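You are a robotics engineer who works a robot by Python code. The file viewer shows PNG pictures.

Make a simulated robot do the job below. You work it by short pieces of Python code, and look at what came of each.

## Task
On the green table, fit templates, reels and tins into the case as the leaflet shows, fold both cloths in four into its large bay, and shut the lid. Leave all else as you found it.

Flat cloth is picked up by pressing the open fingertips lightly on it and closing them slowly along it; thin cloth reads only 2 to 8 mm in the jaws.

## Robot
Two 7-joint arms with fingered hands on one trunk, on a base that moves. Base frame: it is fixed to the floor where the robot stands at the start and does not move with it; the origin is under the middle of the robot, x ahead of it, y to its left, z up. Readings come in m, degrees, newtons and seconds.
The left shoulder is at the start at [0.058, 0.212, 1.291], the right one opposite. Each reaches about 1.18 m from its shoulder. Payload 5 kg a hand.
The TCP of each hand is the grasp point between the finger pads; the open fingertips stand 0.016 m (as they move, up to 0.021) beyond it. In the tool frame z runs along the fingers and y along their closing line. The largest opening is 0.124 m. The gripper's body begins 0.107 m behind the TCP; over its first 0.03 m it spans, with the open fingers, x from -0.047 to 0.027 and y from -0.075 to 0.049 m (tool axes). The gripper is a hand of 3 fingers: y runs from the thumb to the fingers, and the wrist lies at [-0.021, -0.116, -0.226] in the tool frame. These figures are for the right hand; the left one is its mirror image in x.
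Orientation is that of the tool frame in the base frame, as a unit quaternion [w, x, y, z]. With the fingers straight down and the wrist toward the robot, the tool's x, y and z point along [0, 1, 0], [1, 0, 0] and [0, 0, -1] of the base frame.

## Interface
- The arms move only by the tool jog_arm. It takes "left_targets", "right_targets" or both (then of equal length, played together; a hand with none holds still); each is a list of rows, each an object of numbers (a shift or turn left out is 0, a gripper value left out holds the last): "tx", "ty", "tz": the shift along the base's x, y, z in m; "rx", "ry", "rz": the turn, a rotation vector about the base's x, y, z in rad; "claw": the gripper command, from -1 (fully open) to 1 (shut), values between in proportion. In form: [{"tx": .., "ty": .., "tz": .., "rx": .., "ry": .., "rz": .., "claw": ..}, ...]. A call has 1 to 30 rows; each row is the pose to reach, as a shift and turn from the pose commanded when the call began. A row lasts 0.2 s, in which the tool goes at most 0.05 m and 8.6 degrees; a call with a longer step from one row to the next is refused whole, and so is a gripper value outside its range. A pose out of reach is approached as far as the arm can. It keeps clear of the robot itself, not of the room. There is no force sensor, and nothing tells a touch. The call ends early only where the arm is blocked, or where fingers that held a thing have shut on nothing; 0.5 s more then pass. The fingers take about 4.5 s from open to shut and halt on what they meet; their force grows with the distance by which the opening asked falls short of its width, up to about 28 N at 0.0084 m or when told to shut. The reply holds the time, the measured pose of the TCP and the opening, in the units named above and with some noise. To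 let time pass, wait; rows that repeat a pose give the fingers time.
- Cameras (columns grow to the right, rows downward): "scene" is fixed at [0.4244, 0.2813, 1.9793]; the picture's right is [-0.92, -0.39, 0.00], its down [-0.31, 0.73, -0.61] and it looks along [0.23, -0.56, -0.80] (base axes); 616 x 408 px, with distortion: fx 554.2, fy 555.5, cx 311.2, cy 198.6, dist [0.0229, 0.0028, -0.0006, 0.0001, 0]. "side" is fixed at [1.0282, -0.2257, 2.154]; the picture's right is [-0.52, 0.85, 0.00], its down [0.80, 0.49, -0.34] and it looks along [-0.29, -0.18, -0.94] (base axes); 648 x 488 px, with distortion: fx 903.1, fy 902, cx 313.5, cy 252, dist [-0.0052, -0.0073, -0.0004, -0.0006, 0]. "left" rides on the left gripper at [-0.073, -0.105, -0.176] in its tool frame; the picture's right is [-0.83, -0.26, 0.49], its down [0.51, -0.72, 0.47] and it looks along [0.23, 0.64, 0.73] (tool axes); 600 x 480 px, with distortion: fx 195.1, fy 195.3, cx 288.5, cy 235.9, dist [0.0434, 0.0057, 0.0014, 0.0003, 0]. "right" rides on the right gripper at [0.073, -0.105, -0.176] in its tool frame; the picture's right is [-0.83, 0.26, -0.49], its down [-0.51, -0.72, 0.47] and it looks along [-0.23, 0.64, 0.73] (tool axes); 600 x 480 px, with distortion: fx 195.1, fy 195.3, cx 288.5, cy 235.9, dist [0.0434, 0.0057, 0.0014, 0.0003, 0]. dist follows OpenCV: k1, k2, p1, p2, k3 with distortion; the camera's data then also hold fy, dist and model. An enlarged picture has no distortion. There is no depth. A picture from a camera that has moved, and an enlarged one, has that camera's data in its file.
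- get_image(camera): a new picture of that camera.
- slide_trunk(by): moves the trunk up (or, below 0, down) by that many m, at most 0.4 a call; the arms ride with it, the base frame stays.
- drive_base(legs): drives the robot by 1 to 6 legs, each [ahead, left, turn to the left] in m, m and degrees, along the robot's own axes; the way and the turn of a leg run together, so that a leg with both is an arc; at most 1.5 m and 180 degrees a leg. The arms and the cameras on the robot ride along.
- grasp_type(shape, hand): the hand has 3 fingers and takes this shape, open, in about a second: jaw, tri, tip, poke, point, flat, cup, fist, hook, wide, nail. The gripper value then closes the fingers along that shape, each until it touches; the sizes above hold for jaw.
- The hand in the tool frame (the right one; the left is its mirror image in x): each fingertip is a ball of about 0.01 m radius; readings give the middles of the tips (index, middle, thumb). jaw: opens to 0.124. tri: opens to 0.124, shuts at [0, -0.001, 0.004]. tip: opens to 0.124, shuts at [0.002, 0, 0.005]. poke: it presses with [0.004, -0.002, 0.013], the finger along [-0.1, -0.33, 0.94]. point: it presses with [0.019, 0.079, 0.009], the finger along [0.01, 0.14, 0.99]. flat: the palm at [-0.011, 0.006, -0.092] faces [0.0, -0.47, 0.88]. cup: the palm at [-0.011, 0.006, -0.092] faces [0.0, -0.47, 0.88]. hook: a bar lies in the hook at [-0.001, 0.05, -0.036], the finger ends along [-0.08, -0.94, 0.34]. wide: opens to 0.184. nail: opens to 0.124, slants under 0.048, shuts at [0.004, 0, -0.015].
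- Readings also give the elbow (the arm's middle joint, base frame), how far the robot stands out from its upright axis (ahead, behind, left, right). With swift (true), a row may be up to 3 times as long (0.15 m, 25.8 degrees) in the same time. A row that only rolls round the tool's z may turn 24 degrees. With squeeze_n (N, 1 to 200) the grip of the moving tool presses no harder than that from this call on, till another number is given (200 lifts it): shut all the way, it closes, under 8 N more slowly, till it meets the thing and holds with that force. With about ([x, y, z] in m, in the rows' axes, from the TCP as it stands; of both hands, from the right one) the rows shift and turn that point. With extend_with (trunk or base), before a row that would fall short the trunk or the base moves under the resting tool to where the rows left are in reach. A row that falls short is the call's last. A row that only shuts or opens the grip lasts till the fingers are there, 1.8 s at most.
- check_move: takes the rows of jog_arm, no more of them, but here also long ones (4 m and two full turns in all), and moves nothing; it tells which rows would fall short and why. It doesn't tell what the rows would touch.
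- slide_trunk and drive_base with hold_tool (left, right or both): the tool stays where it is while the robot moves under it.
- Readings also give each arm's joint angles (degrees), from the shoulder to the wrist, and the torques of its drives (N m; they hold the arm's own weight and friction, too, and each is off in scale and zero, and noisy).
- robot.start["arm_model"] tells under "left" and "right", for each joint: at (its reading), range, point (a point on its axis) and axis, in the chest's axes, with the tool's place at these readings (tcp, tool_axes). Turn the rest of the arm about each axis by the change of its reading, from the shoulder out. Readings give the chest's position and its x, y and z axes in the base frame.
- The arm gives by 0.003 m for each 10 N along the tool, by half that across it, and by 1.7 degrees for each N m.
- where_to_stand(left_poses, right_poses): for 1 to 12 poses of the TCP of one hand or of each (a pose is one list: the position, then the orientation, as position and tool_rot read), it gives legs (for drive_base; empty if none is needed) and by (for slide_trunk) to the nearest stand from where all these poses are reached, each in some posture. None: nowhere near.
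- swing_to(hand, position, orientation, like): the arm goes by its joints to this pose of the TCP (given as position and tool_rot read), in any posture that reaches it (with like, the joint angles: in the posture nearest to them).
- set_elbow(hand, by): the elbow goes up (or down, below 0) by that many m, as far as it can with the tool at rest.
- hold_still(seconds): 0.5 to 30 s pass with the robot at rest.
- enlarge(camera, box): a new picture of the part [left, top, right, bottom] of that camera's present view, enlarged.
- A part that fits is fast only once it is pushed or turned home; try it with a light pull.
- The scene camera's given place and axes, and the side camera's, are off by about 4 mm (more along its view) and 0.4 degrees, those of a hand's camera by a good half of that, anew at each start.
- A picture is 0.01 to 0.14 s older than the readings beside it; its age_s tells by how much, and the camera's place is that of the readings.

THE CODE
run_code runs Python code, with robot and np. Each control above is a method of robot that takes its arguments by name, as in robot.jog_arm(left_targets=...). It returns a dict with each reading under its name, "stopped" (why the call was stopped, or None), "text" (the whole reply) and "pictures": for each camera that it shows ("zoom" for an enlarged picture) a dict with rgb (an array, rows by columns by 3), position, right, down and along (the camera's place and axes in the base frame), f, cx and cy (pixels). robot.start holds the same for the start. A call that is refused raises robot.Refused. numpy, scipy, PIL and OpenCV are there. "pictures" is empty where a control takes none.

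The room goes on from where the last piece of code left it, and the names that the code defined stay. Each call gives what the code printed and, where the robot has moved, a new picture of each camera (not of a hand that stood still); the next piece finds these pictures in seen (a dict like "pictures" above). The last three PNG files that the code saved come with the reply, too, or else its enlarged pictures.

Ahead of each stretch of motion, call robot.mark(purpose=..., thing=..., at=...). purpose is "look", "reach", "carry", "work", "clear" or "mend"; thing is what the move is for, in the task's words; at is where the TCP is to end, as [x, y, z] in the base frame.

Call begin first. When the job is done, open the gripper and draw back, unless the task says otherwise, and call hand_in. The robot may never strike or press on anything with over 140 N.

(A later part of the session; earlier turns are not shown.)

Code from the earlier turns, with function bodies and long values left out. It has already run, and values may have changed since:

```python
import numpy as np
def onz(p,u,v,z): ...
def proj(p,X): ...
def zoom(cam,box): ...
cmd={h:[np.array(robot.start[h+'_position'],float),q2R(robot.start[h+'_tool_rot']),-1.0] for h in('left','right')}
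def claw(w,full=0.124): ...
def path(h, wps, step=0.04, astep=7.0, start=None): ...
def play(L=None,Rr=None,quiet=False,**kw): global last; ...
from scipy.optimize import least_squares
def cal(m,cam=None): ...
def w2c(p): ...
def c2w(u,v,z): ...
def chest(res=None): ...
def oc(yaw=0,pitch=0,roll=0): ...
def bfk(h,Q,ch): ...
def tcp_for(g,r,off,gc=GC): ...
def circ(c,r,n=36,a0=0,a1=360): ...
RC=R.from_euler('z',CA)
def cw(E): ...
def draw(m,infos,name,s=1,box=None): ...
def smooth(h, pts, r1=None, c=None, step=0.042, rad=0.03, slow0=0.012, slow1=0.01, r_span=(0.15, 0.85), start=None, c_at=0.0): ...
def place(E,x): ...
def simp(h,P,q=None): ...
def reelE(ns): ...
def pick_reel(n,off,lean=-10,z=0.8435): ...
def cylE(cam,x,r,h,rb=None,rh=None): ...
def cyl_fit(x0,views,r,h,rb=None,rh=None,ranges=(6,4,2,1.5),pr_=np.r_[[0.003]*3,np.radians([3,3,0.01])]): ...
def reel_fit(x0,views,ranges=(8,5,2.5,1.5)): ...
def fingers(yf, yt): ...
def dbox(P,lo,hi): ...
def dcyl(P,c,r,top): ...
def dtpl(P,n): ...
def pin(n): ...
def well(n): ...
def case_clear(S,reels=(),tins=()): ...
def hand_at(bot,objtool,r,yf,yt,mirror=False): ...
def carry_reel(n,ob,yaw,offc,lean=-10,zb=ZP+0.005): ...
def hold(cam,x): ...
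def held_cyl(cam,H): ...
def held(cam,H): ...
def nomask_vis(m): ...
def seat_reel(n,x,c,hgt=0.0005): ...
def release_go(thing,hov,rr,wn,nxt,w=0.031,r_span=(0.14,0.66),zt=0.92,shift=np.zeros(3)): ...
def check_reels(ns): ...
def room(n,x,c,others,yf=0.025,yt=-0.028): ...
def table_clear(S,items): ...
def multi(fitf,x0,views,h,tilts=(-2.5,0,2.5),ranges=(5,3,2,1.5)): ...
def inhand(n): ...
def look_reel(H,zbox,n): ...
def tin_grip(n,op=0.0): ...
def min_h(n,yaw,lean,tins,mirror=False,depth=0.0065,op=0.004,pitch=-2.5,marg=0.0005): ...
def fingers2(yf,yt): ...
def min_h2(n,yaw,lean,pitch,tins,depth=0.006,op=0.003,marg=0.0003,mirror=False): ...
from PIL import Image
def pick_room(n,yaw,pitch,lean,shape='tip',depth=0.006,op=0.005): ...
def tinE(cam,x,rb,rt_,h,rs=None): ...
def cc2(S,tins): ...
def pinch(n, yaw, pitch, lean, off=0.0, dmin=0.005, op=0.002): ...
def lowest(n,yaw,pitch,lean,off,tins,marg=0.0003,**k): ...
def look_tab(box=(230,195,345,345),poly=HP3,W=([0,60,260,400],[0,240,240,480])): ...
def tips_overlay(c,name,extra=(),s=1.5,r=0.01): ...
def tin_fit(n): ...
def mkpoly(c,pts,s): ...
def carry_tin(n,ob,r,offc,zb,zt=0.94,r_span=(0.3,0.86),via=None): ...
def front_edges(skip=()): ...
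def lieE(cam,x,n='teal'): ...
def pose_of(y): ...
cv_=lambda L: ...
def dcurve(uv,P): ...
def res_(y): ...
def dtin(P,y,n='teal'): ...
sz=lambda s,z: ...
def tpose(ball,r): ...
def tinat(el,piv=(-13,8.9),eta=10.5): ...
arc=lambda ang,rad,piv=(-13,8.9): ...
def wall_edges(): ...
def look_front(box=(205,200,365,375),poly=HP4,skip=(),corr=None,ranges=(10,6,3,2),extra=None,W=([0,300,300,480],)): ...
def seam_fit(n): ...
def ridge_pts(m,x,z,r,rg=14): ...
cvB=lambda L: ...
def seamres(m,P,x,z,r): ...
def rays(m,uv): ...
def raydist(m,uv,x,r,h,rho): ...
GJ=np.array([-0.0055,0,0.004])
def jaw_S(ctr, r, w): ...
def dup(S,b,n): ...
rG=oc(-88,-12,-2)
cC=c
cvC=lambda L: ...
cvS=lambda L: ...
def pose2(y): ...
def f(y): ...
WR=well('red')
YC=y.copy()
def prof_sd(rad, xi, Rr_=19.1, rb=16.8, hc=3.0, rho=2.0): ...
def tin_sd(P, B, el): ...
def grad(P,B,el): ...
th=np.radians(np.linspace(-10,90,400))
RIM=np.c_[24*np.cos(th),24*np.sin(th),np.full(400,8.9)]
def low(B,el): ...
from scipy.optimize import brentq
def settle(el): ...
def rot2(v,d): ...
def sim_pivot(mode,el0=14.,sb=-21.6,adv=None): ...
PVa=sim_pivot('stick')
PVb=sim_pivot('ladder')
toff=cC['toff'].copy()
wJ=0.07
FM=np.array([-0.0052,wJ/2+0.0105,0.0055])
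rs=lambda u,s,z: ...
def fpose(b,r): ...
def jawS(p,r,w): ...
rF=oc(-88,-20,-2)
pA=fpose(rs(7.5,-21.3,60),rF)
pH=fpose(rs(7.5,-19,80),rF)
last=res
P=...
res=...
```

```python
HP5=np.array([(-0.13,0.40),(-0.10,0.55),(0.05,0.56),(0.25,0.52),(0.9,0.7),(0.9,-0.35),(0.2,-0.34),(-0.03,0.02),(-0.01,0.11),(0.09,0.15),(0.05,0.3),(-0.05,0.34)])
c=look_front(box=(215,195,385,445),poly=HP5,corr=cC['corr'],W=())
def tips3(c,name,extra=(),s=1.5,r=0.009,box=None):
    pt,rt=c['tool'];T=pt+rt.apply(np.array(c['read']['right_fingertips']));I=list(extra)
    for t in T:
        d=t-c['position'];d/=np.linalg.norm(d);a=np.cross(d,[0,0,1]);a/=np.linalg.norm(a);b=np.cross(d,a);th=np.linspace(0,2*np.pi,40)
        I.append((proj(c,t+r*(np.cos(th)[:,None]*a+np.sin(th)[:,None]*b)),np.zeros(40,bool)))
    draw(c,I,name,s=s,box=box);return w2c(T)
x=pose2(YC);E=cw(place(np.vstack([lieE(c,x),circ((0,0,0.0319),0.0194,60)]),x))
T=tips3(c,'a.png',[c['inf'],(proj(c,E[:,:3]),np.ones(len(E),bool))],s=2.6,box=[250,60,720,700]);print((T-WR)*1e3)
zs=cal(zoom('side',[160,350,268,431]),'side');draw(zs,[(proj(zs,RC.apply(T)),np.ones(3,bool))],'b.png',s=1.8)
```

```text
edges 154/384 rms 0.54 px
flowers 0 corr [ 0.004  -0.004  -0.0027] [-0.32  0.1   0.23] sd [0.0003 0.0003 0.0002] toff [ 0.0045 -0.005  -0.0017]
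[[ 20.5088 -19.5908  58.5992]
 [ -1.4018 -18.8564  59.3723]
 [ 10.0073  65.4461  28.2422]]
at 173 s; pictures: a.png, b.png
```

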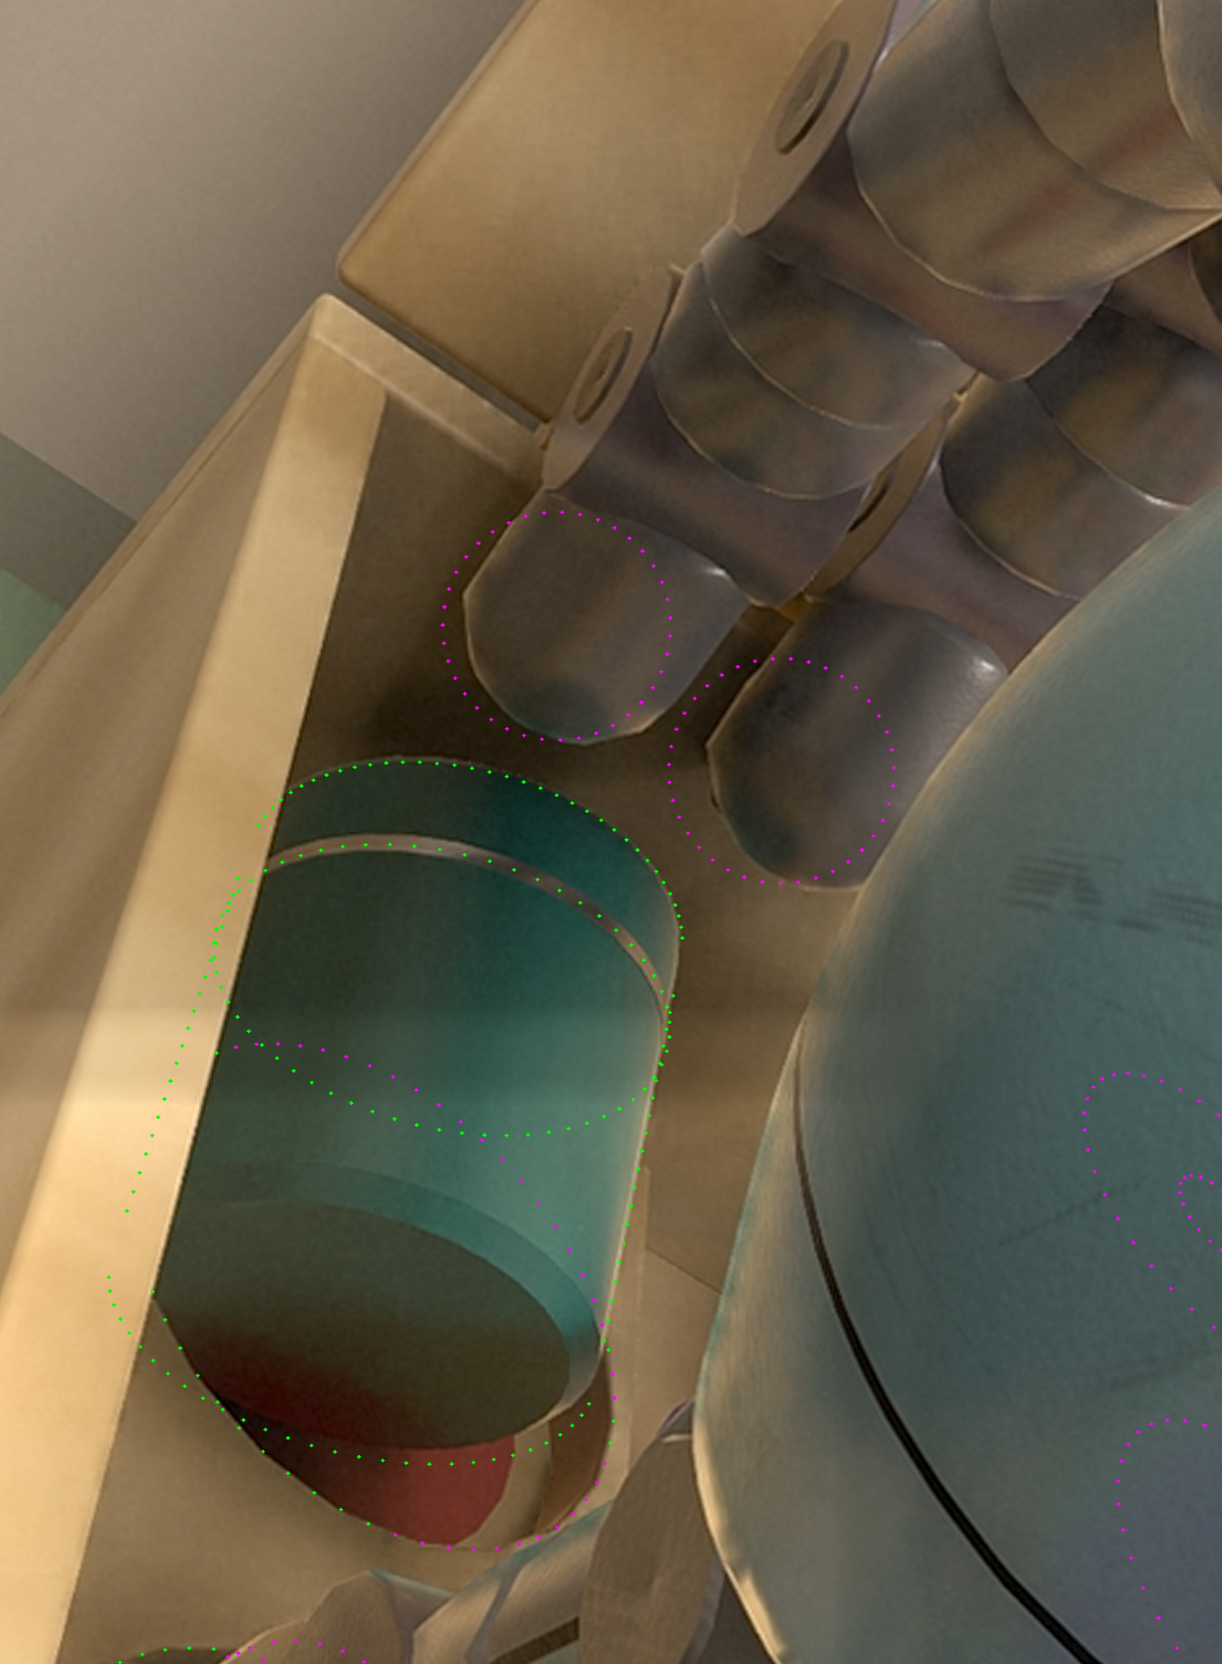

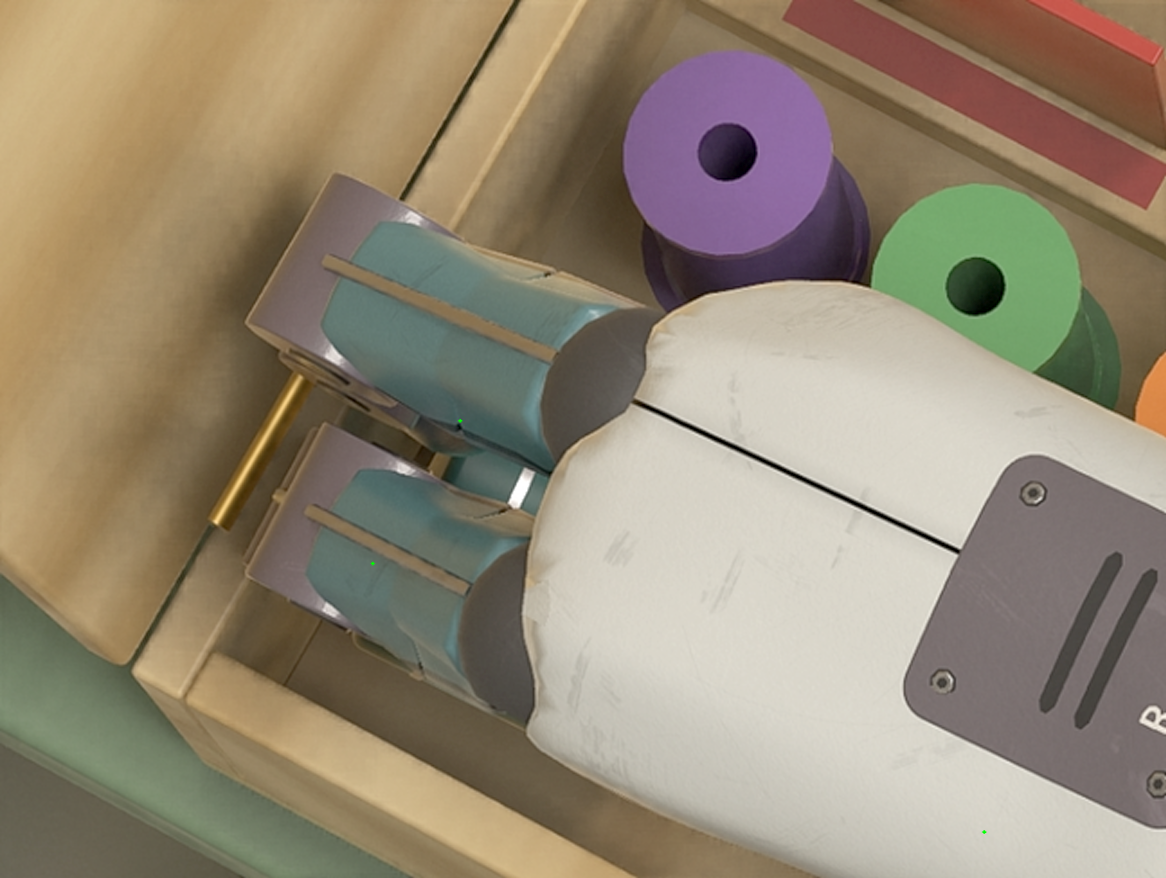

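```python
for z in(0.89,0.90): print('middle PIP outer',w2c(onz(zs,292/1.8,250/1.8,z)),'lid at',-0.5755-0.1786*(z-0.868))
Bn=np.array([16.2,17.5]);zb=brentq(lambda z:tin_sd(np.array([11.5,-20.5,z]),Bn,15.)-9,45,65);print('touch at',zb)
bnow=np.array([7.2,-19.2,59.0]);p0,r0,c0=cmd['right'];pN=p0.copy()
bp=lambda u,s,z,r=rF:pN+RC.apply((np.array([u,s,z])-bnow)*1e-3)+rF.apply(FM)-r.apply(FM)
P=path('right',[dict(p=bp(7.5,-20.5,zb+1.5),n=1),dict(p=bp(7.5,-20.5,zb-2.2),n=2)])
robot.mark(purpose='mend',thing='teal tin',at=P[-1][0].tolist())
res=play(None,P);print(res['right_fingertips'],res['right_joint torques'])
z1=zoom('right',[255,205,340,310]);Image.fromarray((255*(z1['rgb']/255.)**0.6).astype(np.uint8)).resize((1000,1235),Image.LANCZOS).save('/tmp/z1.png')
```

```text
middle PIP outer [ 0.8448 -0.5792  0.89  ] lid at -0.5794292
middle PIP outer [ 0.8461 -0.5769  0.9   ] lid at -0.5812152
touch at 52.732028835219126
right pos [ 0.89   -0.4495  0.8494] err [-0.0006  0.0021  0.0007] rot err [-0.9  0.2 -0.3] open 0.0714 elbow [0.4759, -0.268, 1.239] q [82.4, 39.7, -108.8, 46.4, 40.8, -76.1, 115.5]
t 173.9 stopped None
[[0.0071, 0.045, 0.0056], [-0.0147, 0.0427, 0.0039], [-0.0002, -0.0456, 0.0044]] [39.54, 9.43, 6.8, -5.28, -0.91, -0.75, 0.04]
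at 174 s; pictures: scene, right, side, z1.png
```

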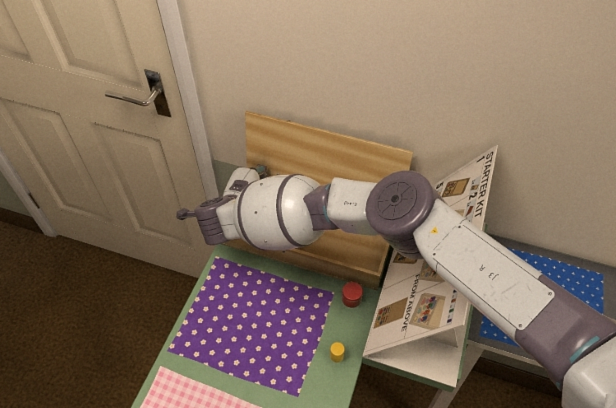

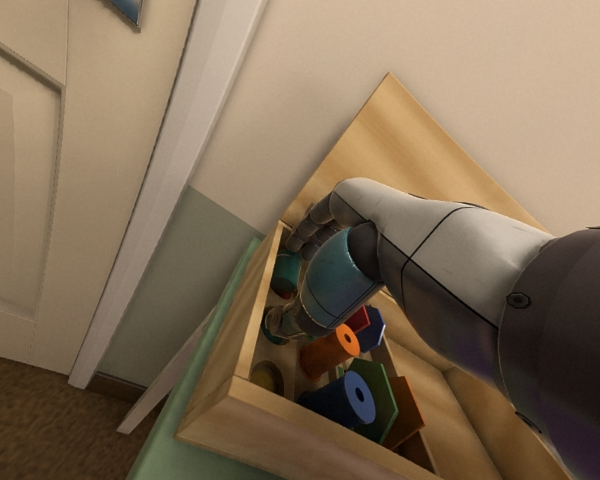

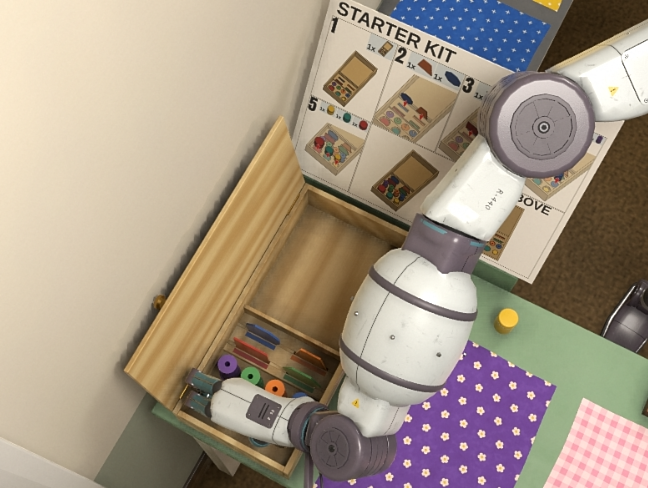

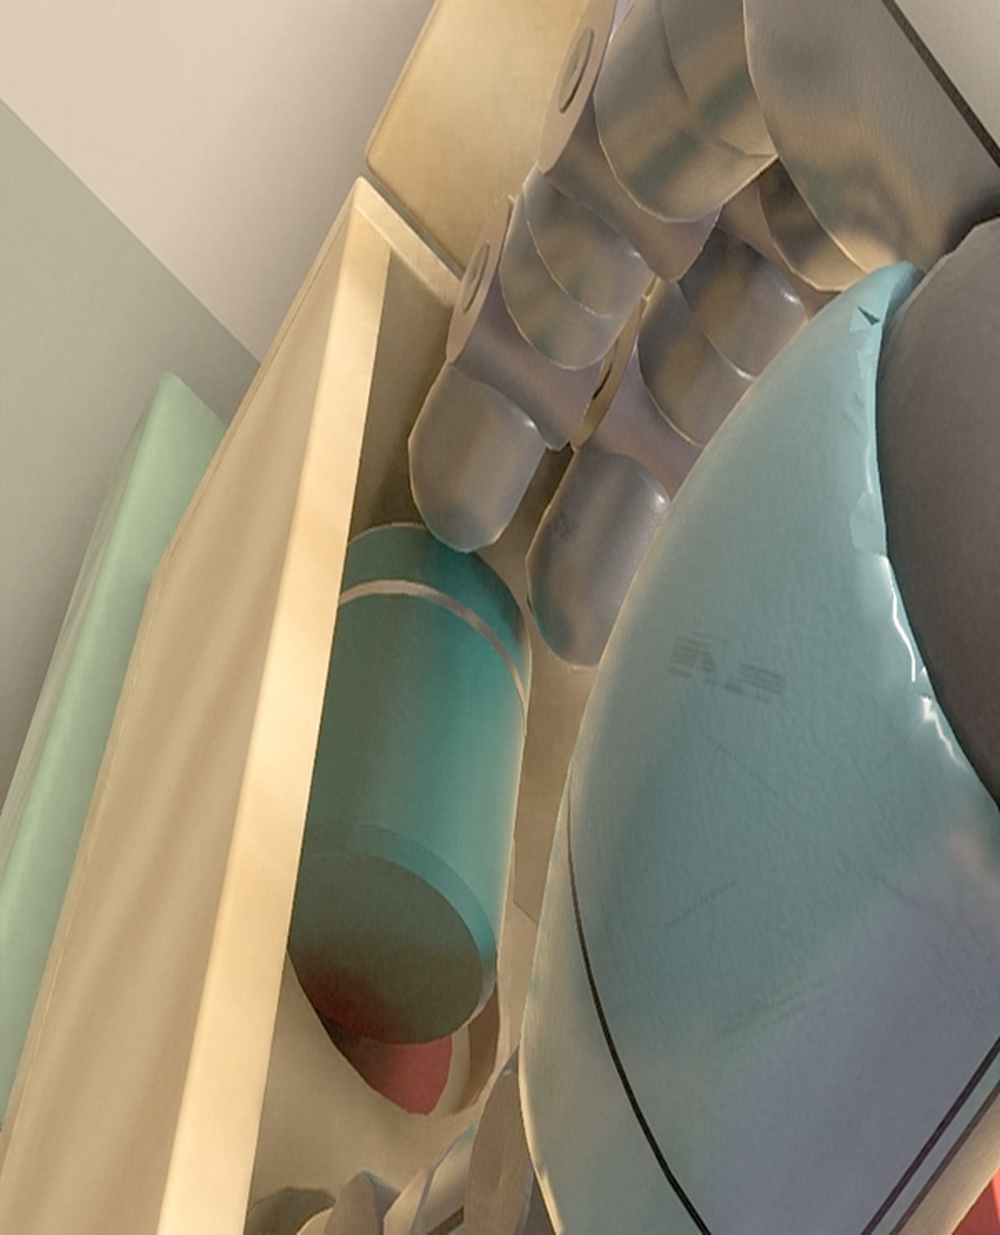

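```python
c=look_front(box=(215,195,385,445),poly=HP5,corr=c['corr'],W=())
x=pose2(YC);E=cw(place(np.vstack([lieE(c,x),circ((0,0,0.0319),0.0194,60)]),x))
T=tips3(c,'a.png',[(proj(c,E[:,:3]),np.ones(len(E),bool))],s=2.6,box=[250,60,720,700]);print((T-WR)*1e3)
print('tip-tin (real tips)',(dtin(T[:2]+[[-0.0018,0,0],[-0.003,0,0]],YC)-0.009)*1e3)
Q=np.array([last['right_joint angles']],float);p,Tt,pts,axs=bfk('right',Q,chest());pc=RC.apply(T[1]);J=np.cross(axs[0],pc-pts[0])
dt=np.array([39.54,9.43,6.8,-5.28,-0.91,-0.75,0.04])-np.array([43.16,6.14,9.27,-3.85,-1.33,-0.99,-0.02]);w=np.array([1,1,1,1.5,4,4,4.])
F=np.linalg.lstsq(J*w[:,None],-dt*w,rcond=None)[0];print('force on hand',F,(J@F+dt).round(2))
zs=cal(zoom('side',[160,350,268,431]),'side');draw(zs,[(proj(zs,RC.apply(T)),np.ones(3,bool))],'b.png',s=1.8)
zc=cal(zoom('scene',[215,140,318,208]),'scene');draw(zc,[],'c.png',s=1.8)
```

```text
edges 124/375 rms 0.53 px
flowers 0 corr [ 0.0039 -0.0042 -0.0031] [-0.35  0.11  0.25] sd [0.0003 0.0003 0.0003] toff [ 0.0044 -0.0052 -0.0019]
[[ 20.2791 -19.1779  52.6122]
 [ -1.5293 -16.8968  54.2283]
 [  9.8608  65.4842  21.1976]]
tip-tin (real tips) [-1.2512  1.8046]
force on hand [-0.6217  5.0754  5.4588] [ 0.31 -0.1  -0.95  0.02  0.03  0.01  0.08]
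at 174 s; pictures: a.png, b.png, c.png
```

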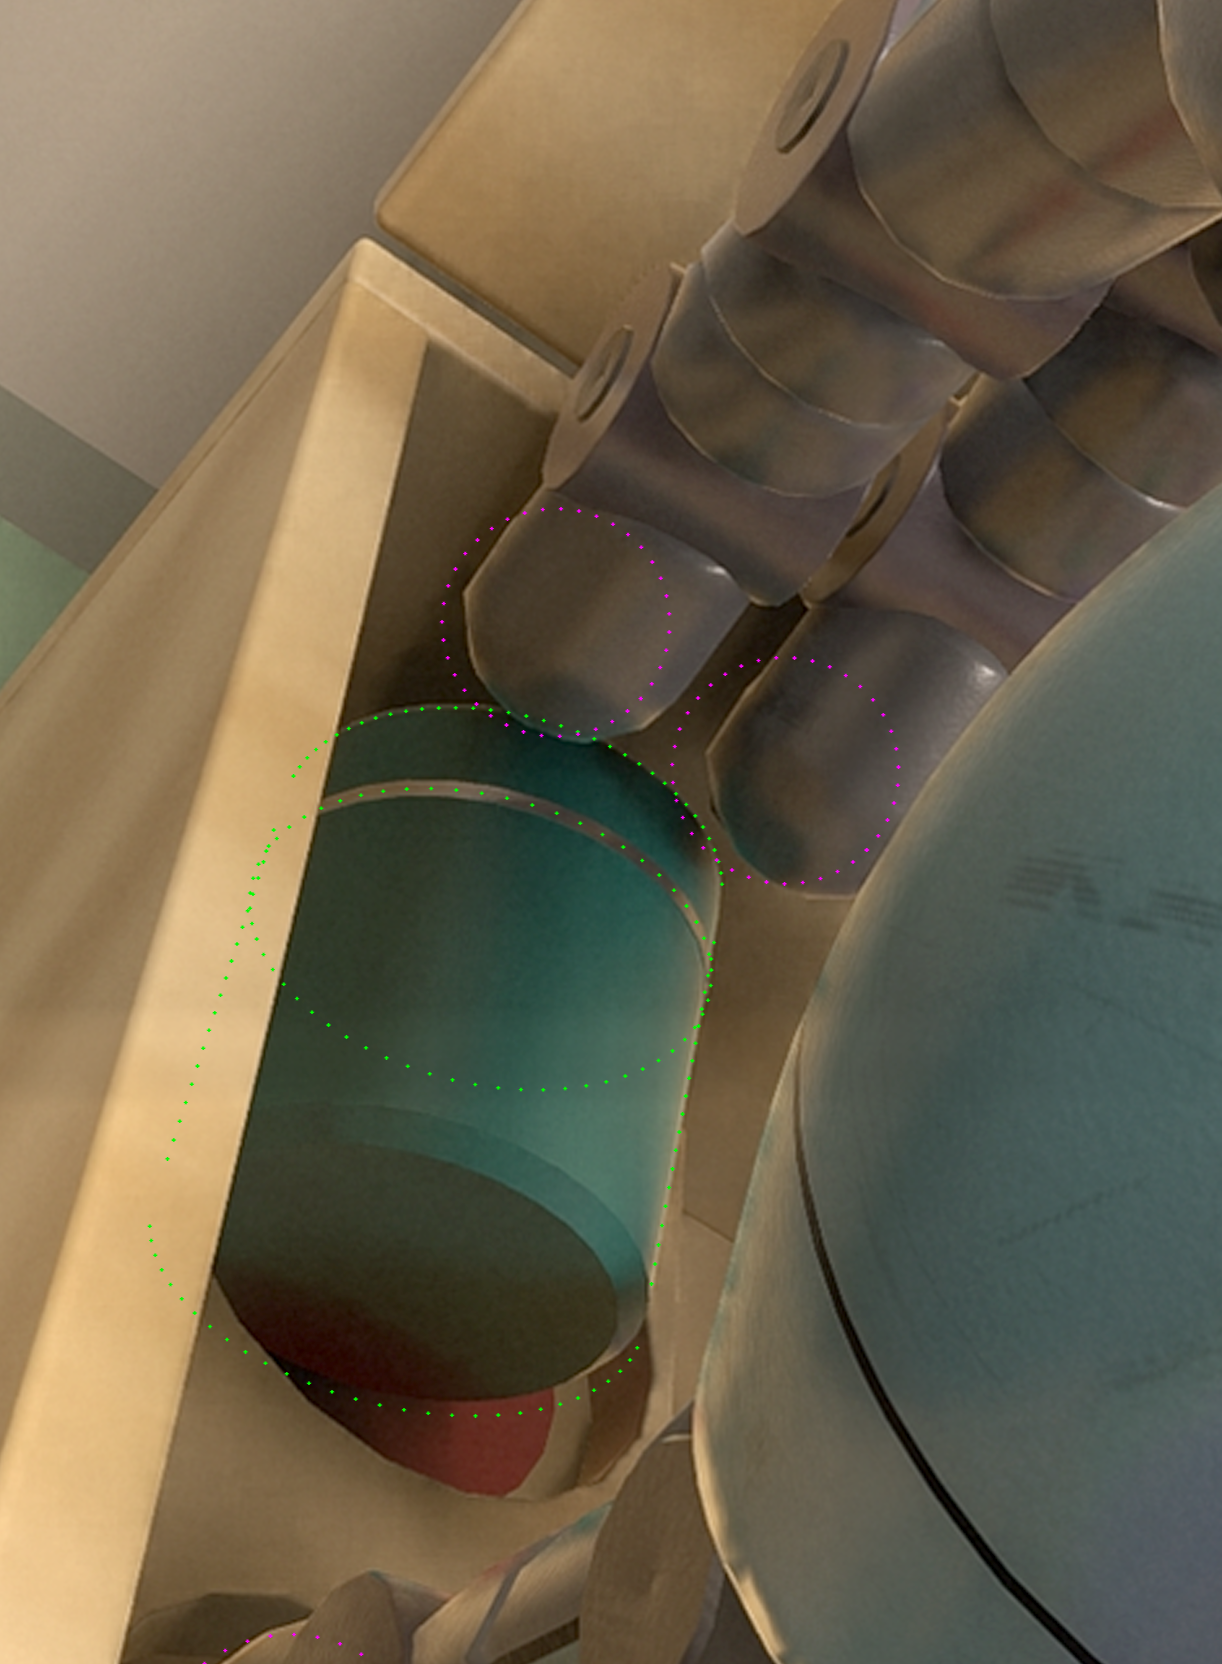

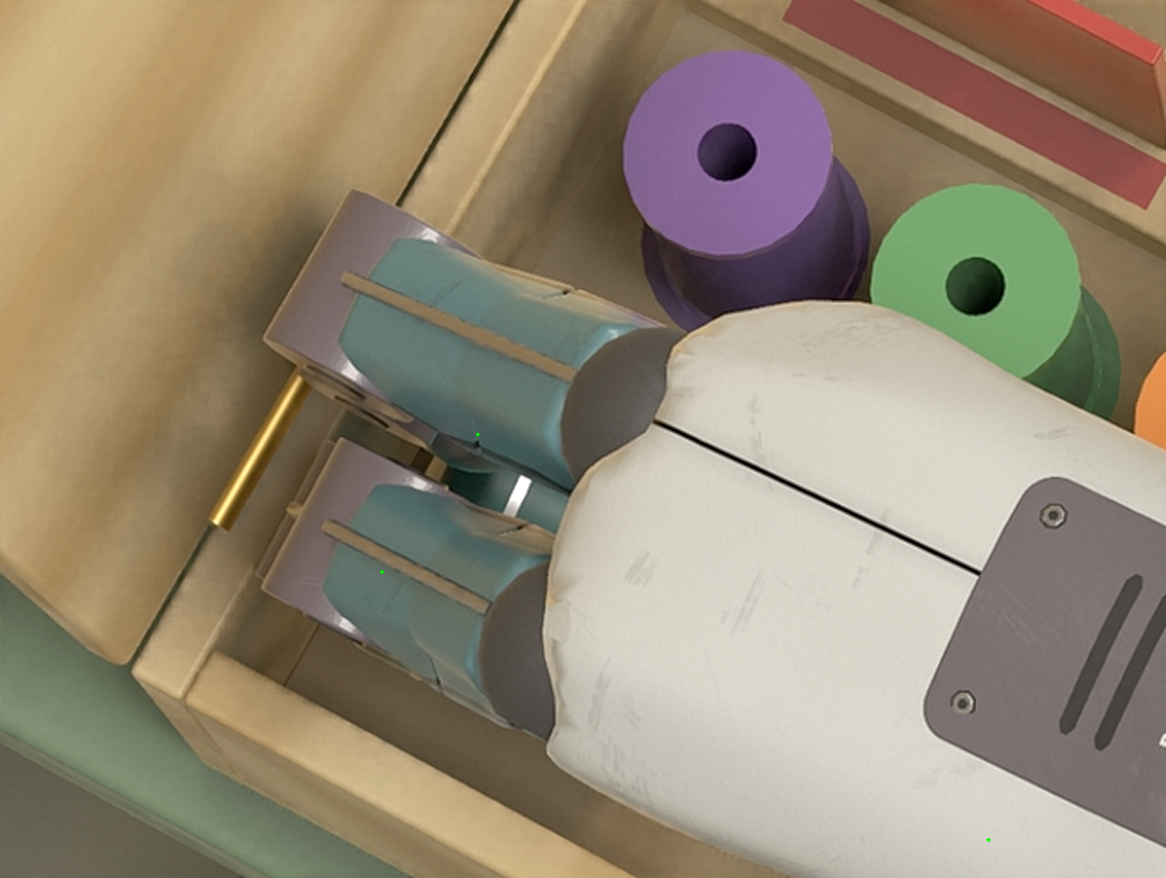

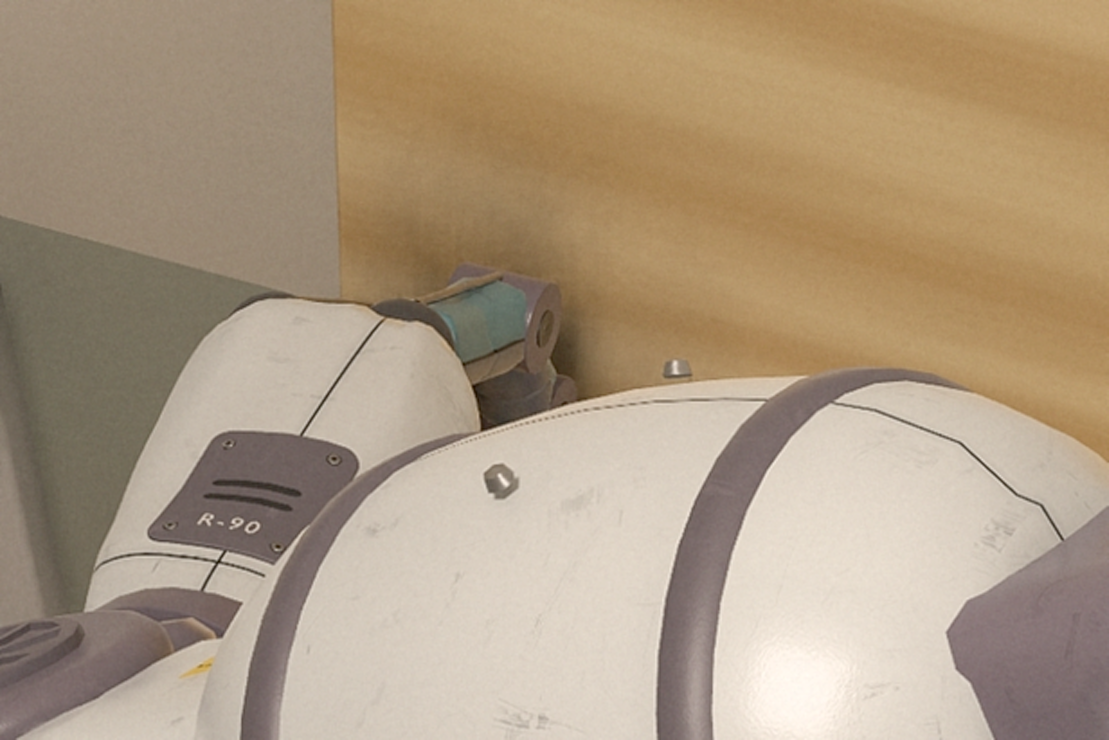

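```python
zc_=zb-2.2
P=path('right',[dict(p=bp(7.2,-17.0,zc_+0.3),n=2),dict(p=bp(5.5,-14.0,zc_-0.2),n=2),dict(p=bp(4.0,-10.5,zc_),n=2)])
robot.mark(purpose='mend',thing='teal tin',at=P[-1][0].tolist())
res=play(None,P);print(res['right_fingertips'],res['right_joint torques'])
c=look_front(box=(215,195,385,445),poly=HP5,corr=c['corr'],W=())
x=pose2(YC);E=cw(place(np.vstack([lieE(c,x),circ((0,0,0.0319),0.0194,60)]),x))
T=tips3(c,'a.png',[(proj(c,E[:,:3]),np.ones(len(E),bool))],s=2.6,box=[230,200,650,700]);print((T-WR)*1e3)
```

```text
right pos [ 0.8862 -0.4421  0.8474] err [-0.0002 -0.0003 -0.0013] rot err [-0.3  0.1 -0.1] open 0.0728 elbow [0.4751, -0.273, 1.2449] q [83.3, 40.3, -110.3, 48.8, 41.8, -76.6, 116.9]
t 175.5 stopped None
[[0.0071, 0.045, 0.0056], [-0.0161, 0.0455, 0.0049], [-0.0002, -0.0456, 0.0044]] [43.53, 6.47, 9.52, -4.05, -1.16, -1.01, -0.08]
 edges 127/380 rms 0.52 px
flowers 0 corr [ 0.0037 -0.0039 -0.0031] [-0.32  0.03  0.23] sd [0.0003 0.0002 0.0002] toff [ 0.0043 -0.0048 -0.0022]
[[ 16.9338 -11.2462  49.905 ]
 [ -6.2087 -12.0255  51.5776]
 [  6.4683  73.7298  19.3659]]
at 176 s; pictures: scene, right, side, a.png
```

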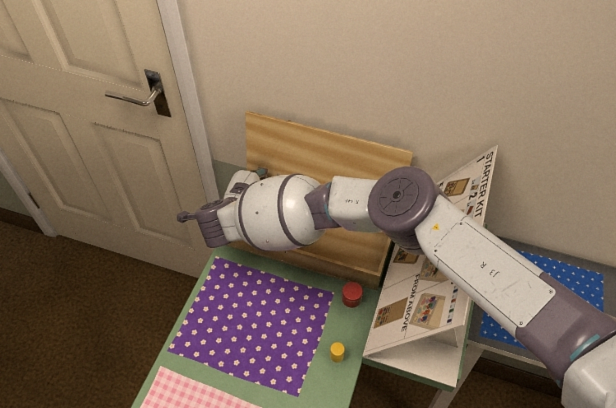

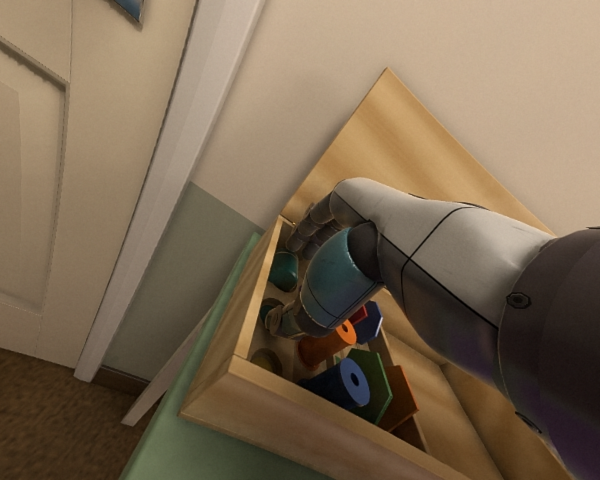

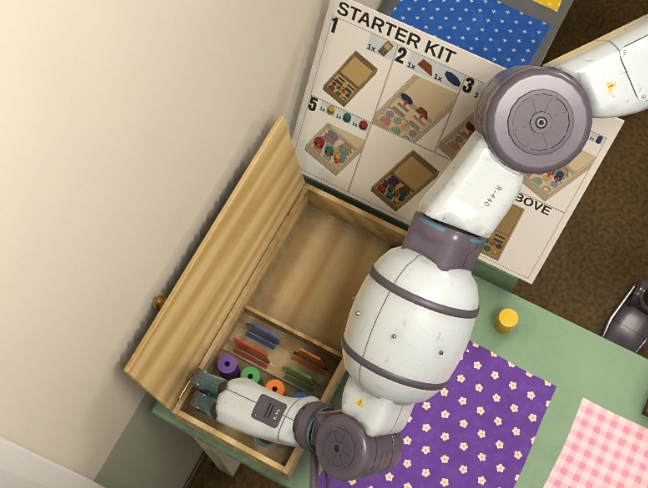

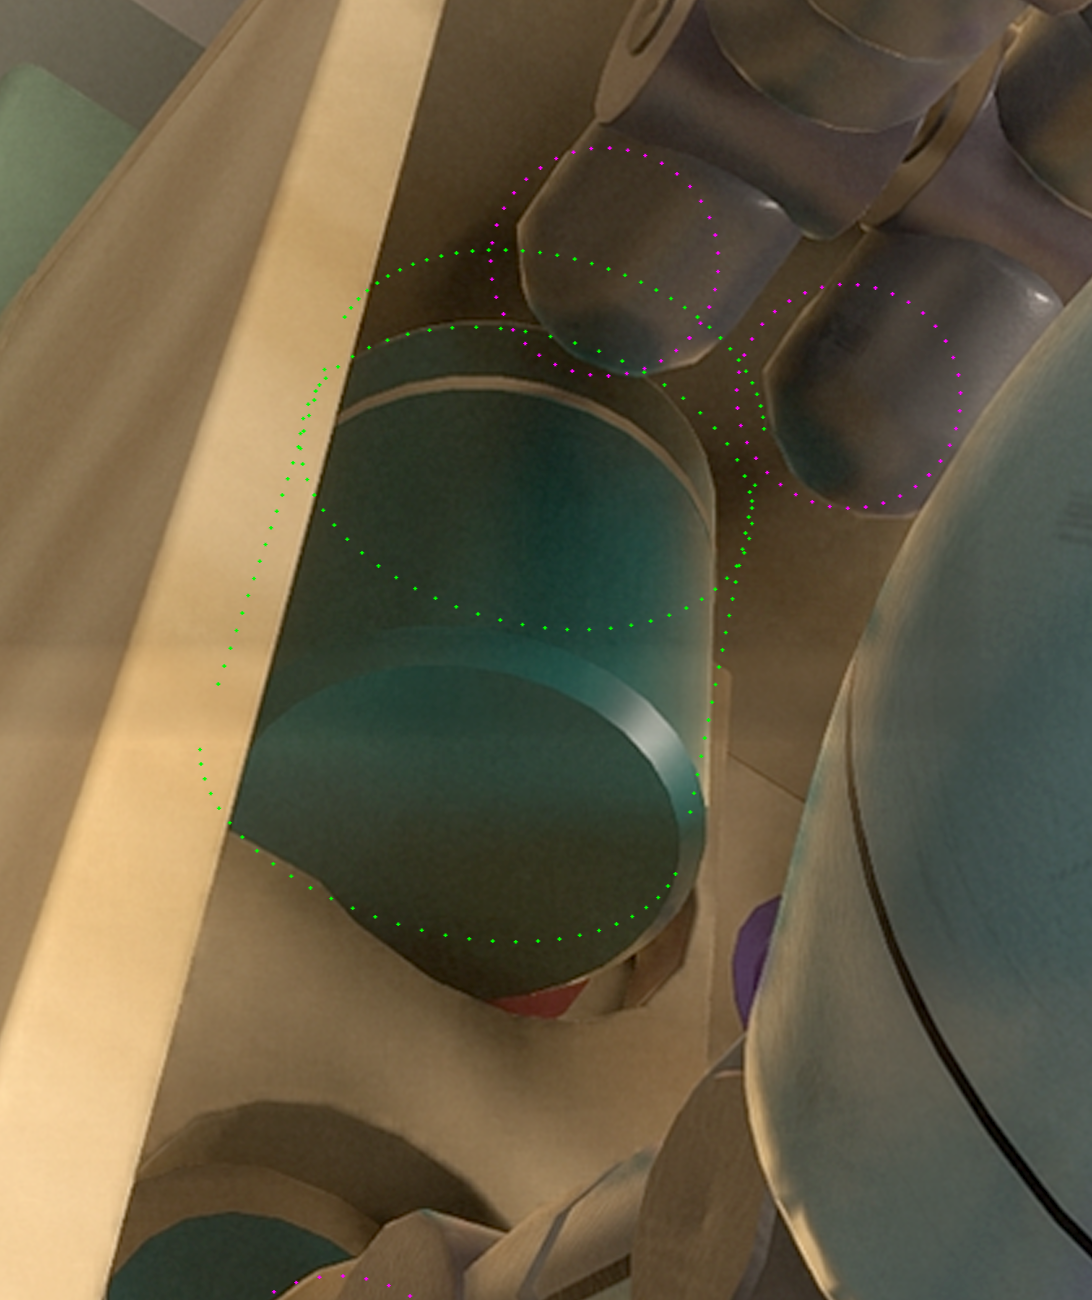

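```python
cD=c;cvD=lambda L:(np.array(L,float)+0.5)/2.6-0.5+[230,200]
def fit_pts(c,S_,M_,B_,y0,extra=None):
    def f(y):
        x=pose2(y);r=[raydist(c,S_,x,0.0191,0.042,0.002),seamres(c,M_,x,0.0319,0.0194)]
        if B_ is not None: r.append(seamres(c,B_,x,0,0.0168))
        if extra: r.append(extra(x))
        return np.concatenate(r)
    s=least_squares(f,y0[:5],x_scale=np.r_[[0.001]*3,0.02,0.02],diff_step=1e-5);y=s.x;print(y[:3],(y[:3]-WR)*1e3,np.degrees(y[3:5]),'rms',s.fun.std().round(2),np.sqrt(np.diag(np.linalg.inv(s.jac.T@s.jac))))
    x=pose2(y)
    for nm,z,r_ in(('base',0,0.0168),('chamfer',0.003,0.0191),('lid',0.041,0.0185)):
        B=(place(circ((0,0,z),r_,72),x)[:,:3]-WR)*1e3;print(nm,'centre',B.mean(0).round(1),'lowest',B[B[:,2].argmin()].round(1),'highest',B[B[:,2].argmax()].round(1))
    return y
YD=fit_pts(c,cvD([(360,352),(410,330),(470,319),(530,325),(660,388),(695,430),(713,490),(716,560),(712,660),(706,790)]),cvD([(345,414),(400,390),(470,381),(540,388),(610,415),(670,462),(705,515)]),cvD([(270,722),(330,682),(420,664),(510,672),(590,705),(655,765),(679,840),(665,910)]),np.r_[YC[:3]+[0,0.004,0],YC[3]+0.1,0.05])
x=pose2(YD);zs=cal(zoom('side',[165,355,273,436]),'side');E=cw(place(np.vstack([lieE(zs,x),circ((0,0,0.0319),0.0194,60)]),x));draw(zs,[(proj(zs,E[:,:3]),np.ones(len(E),bool))],'b.png',s=1.8)
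print('tip-tin',(dtin(T[:2]+[[-0.0018,0,0],[-0.003,0,0]],YD)-0.009)*1e3)
```

```text
[ 0.8597 -0.5316  0.8268] [ 7.3751  3.0072 21.1109] [-88.2856  -1.1927] rms 0.75 [0.0005 0.0013 0.0008 0.0047 0.0058]
base centre [ 6.7 24.  21.5] lowest [ 6.2 24.3  4.8] highest [ 7.3 23.7 38.3]
chamfer centre [ 6.8 21.  21.5] lowest [ 6.3 21.4  2.4] highest [ 7.4 20.6 40.6]
lid centre [  8.  -17.   20.7] lowest [  7.4 -16.6   2.2] highest [  8.5 -17.3  39.2]
tip-tin [1.8983 7.06  ]
at 176 s; pictures: b.png
```

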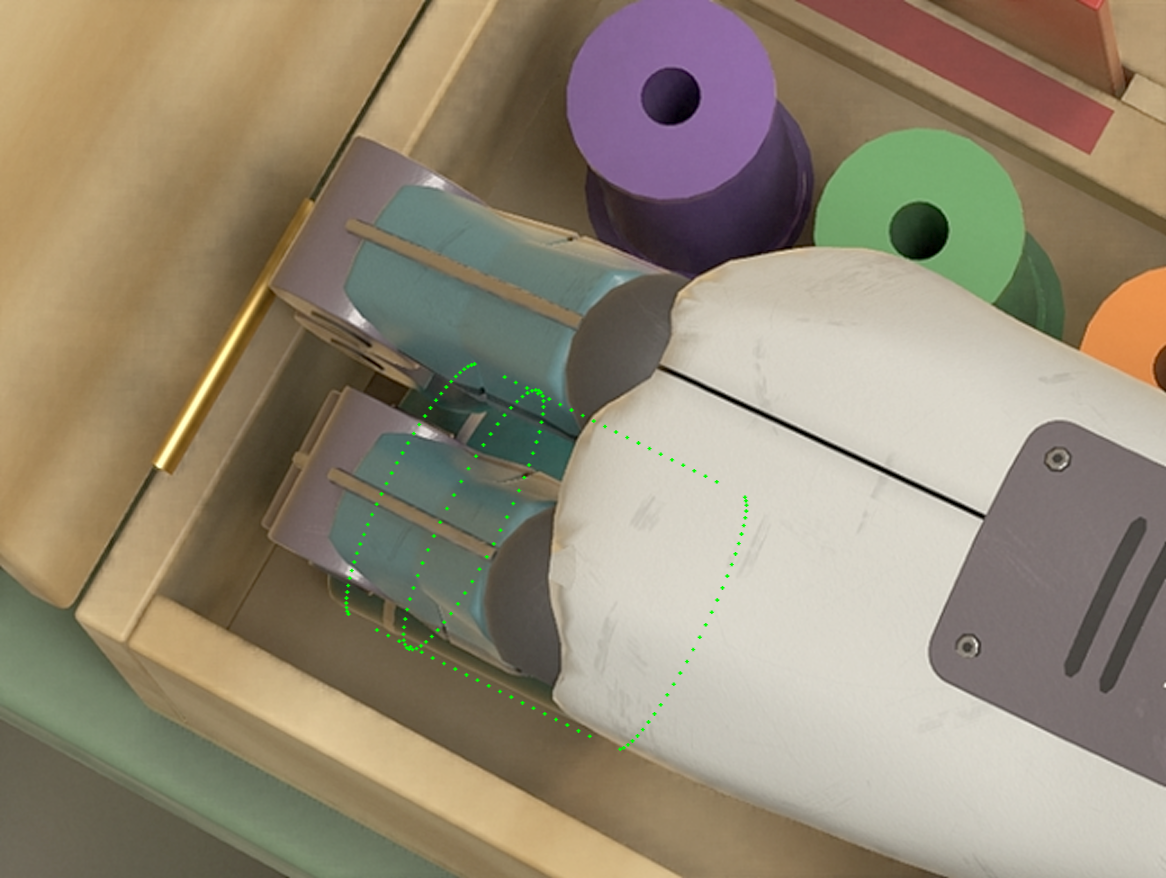

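```python
bnow=np.array([3.0,-11.6,50.7]);pN=cmd['right'][0].copy()
r10=oc(-88,-10,-2)
P=path('right',[dict(p=bp(7.0,-7.5,49,r10),r=r10,n=2),dict(p=bp(7.3,-7.5,42.6,r10),n=2),dict(p=bp(1.0,-3.5,42.6,r10),n=3),dict(p=bp(1.0,-3.5,47,r10),n=1)])
toff=cD['toff'].copy();hv=tcp_for(c2w(0.8535,-0.483,0.905),rG,toff,GJ)
P2=smooth('right',[P[-1][0]+[0,0,0.03],hv],r1=rG,start=P[-1],slow0=0.01,step=0.025,rad=0.01)
for p,r,_ in P+P2: S=jawS(p,r,wJ);print('%.0f %s'%(1e3*cc2(S,[])[0],cc2(S,[])[1]),(1e3*(S[0,:3]-WR)).round(0),end=' | ')
if simp('right',P+P2):
    robot.mark(purpose='mend',thing='teal tin',at=P[-2][0].tolist())
    res=play(None,P+P2);print(res['right_fingertips'])
    c=look_front(box=(195,215,345,400),poly=HP5,corr=c['corr'],W=([0,330,300,480],));cE=c
    draw(c,[],'a.png',s=3.5,box=[250,240,560,580])
    zs=cal(zoom('side',[165,355,273,436]),'side');draw(zs,[],'b.png',s=1.8)
```

```text
10 far [ 8. 79. 29.] | 8 far [10. 82. 36.] | 7 far [10. 82. 33.] | 6 far [10. 82. 30.] | 8 far [ 8. 84. 30.] | 10 far [ 6. 85. 30.] | 12 far [ 4. 86. 30.] | 13 far [ 4. 86. 34.] | 15 far [ 4. 86. 46.] | 20 far [ 4. 87. 64.] | 30 far [ 4. 92. 80.] | 35 far [ 4. 96. 91.] | sim right clear [0.113 0.069 0.063 0.144] at [2 3 3 0] of 12 margin 35 j6 err 0.0001 q [  89.   46. -107.   59.   47.  -80.  112.]
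right pos [ 0.8829 -0.4226  0.9091] err [-0.0005 -0.0003 -0.0018] rot err [-0.2 -0.   0. ] open 0.0711 elbow [0.453, -0.312, 1.289] q [88.7, 46.4, -106.5, 58.5, 46.9, -79.9, 111.8]
t 178.4 stopped None
[[0.0075, 0.0442, 0.0044], [-0.0161, 0.0448, 0.0051], [-0.0002, -0.0456, 0.0044]]
 edges 193/405 rms 0.49 px
flowers 0 corr [ 0.0029 -0.0034 -0.0029] [-0.34 -0.01  0.23] sd [0.0005 0.0003 0.0003] toff [ 0.0036 -0.0045 -0.0021]
at 178 s; pictures: scene, right, side, a.png, b.png
```

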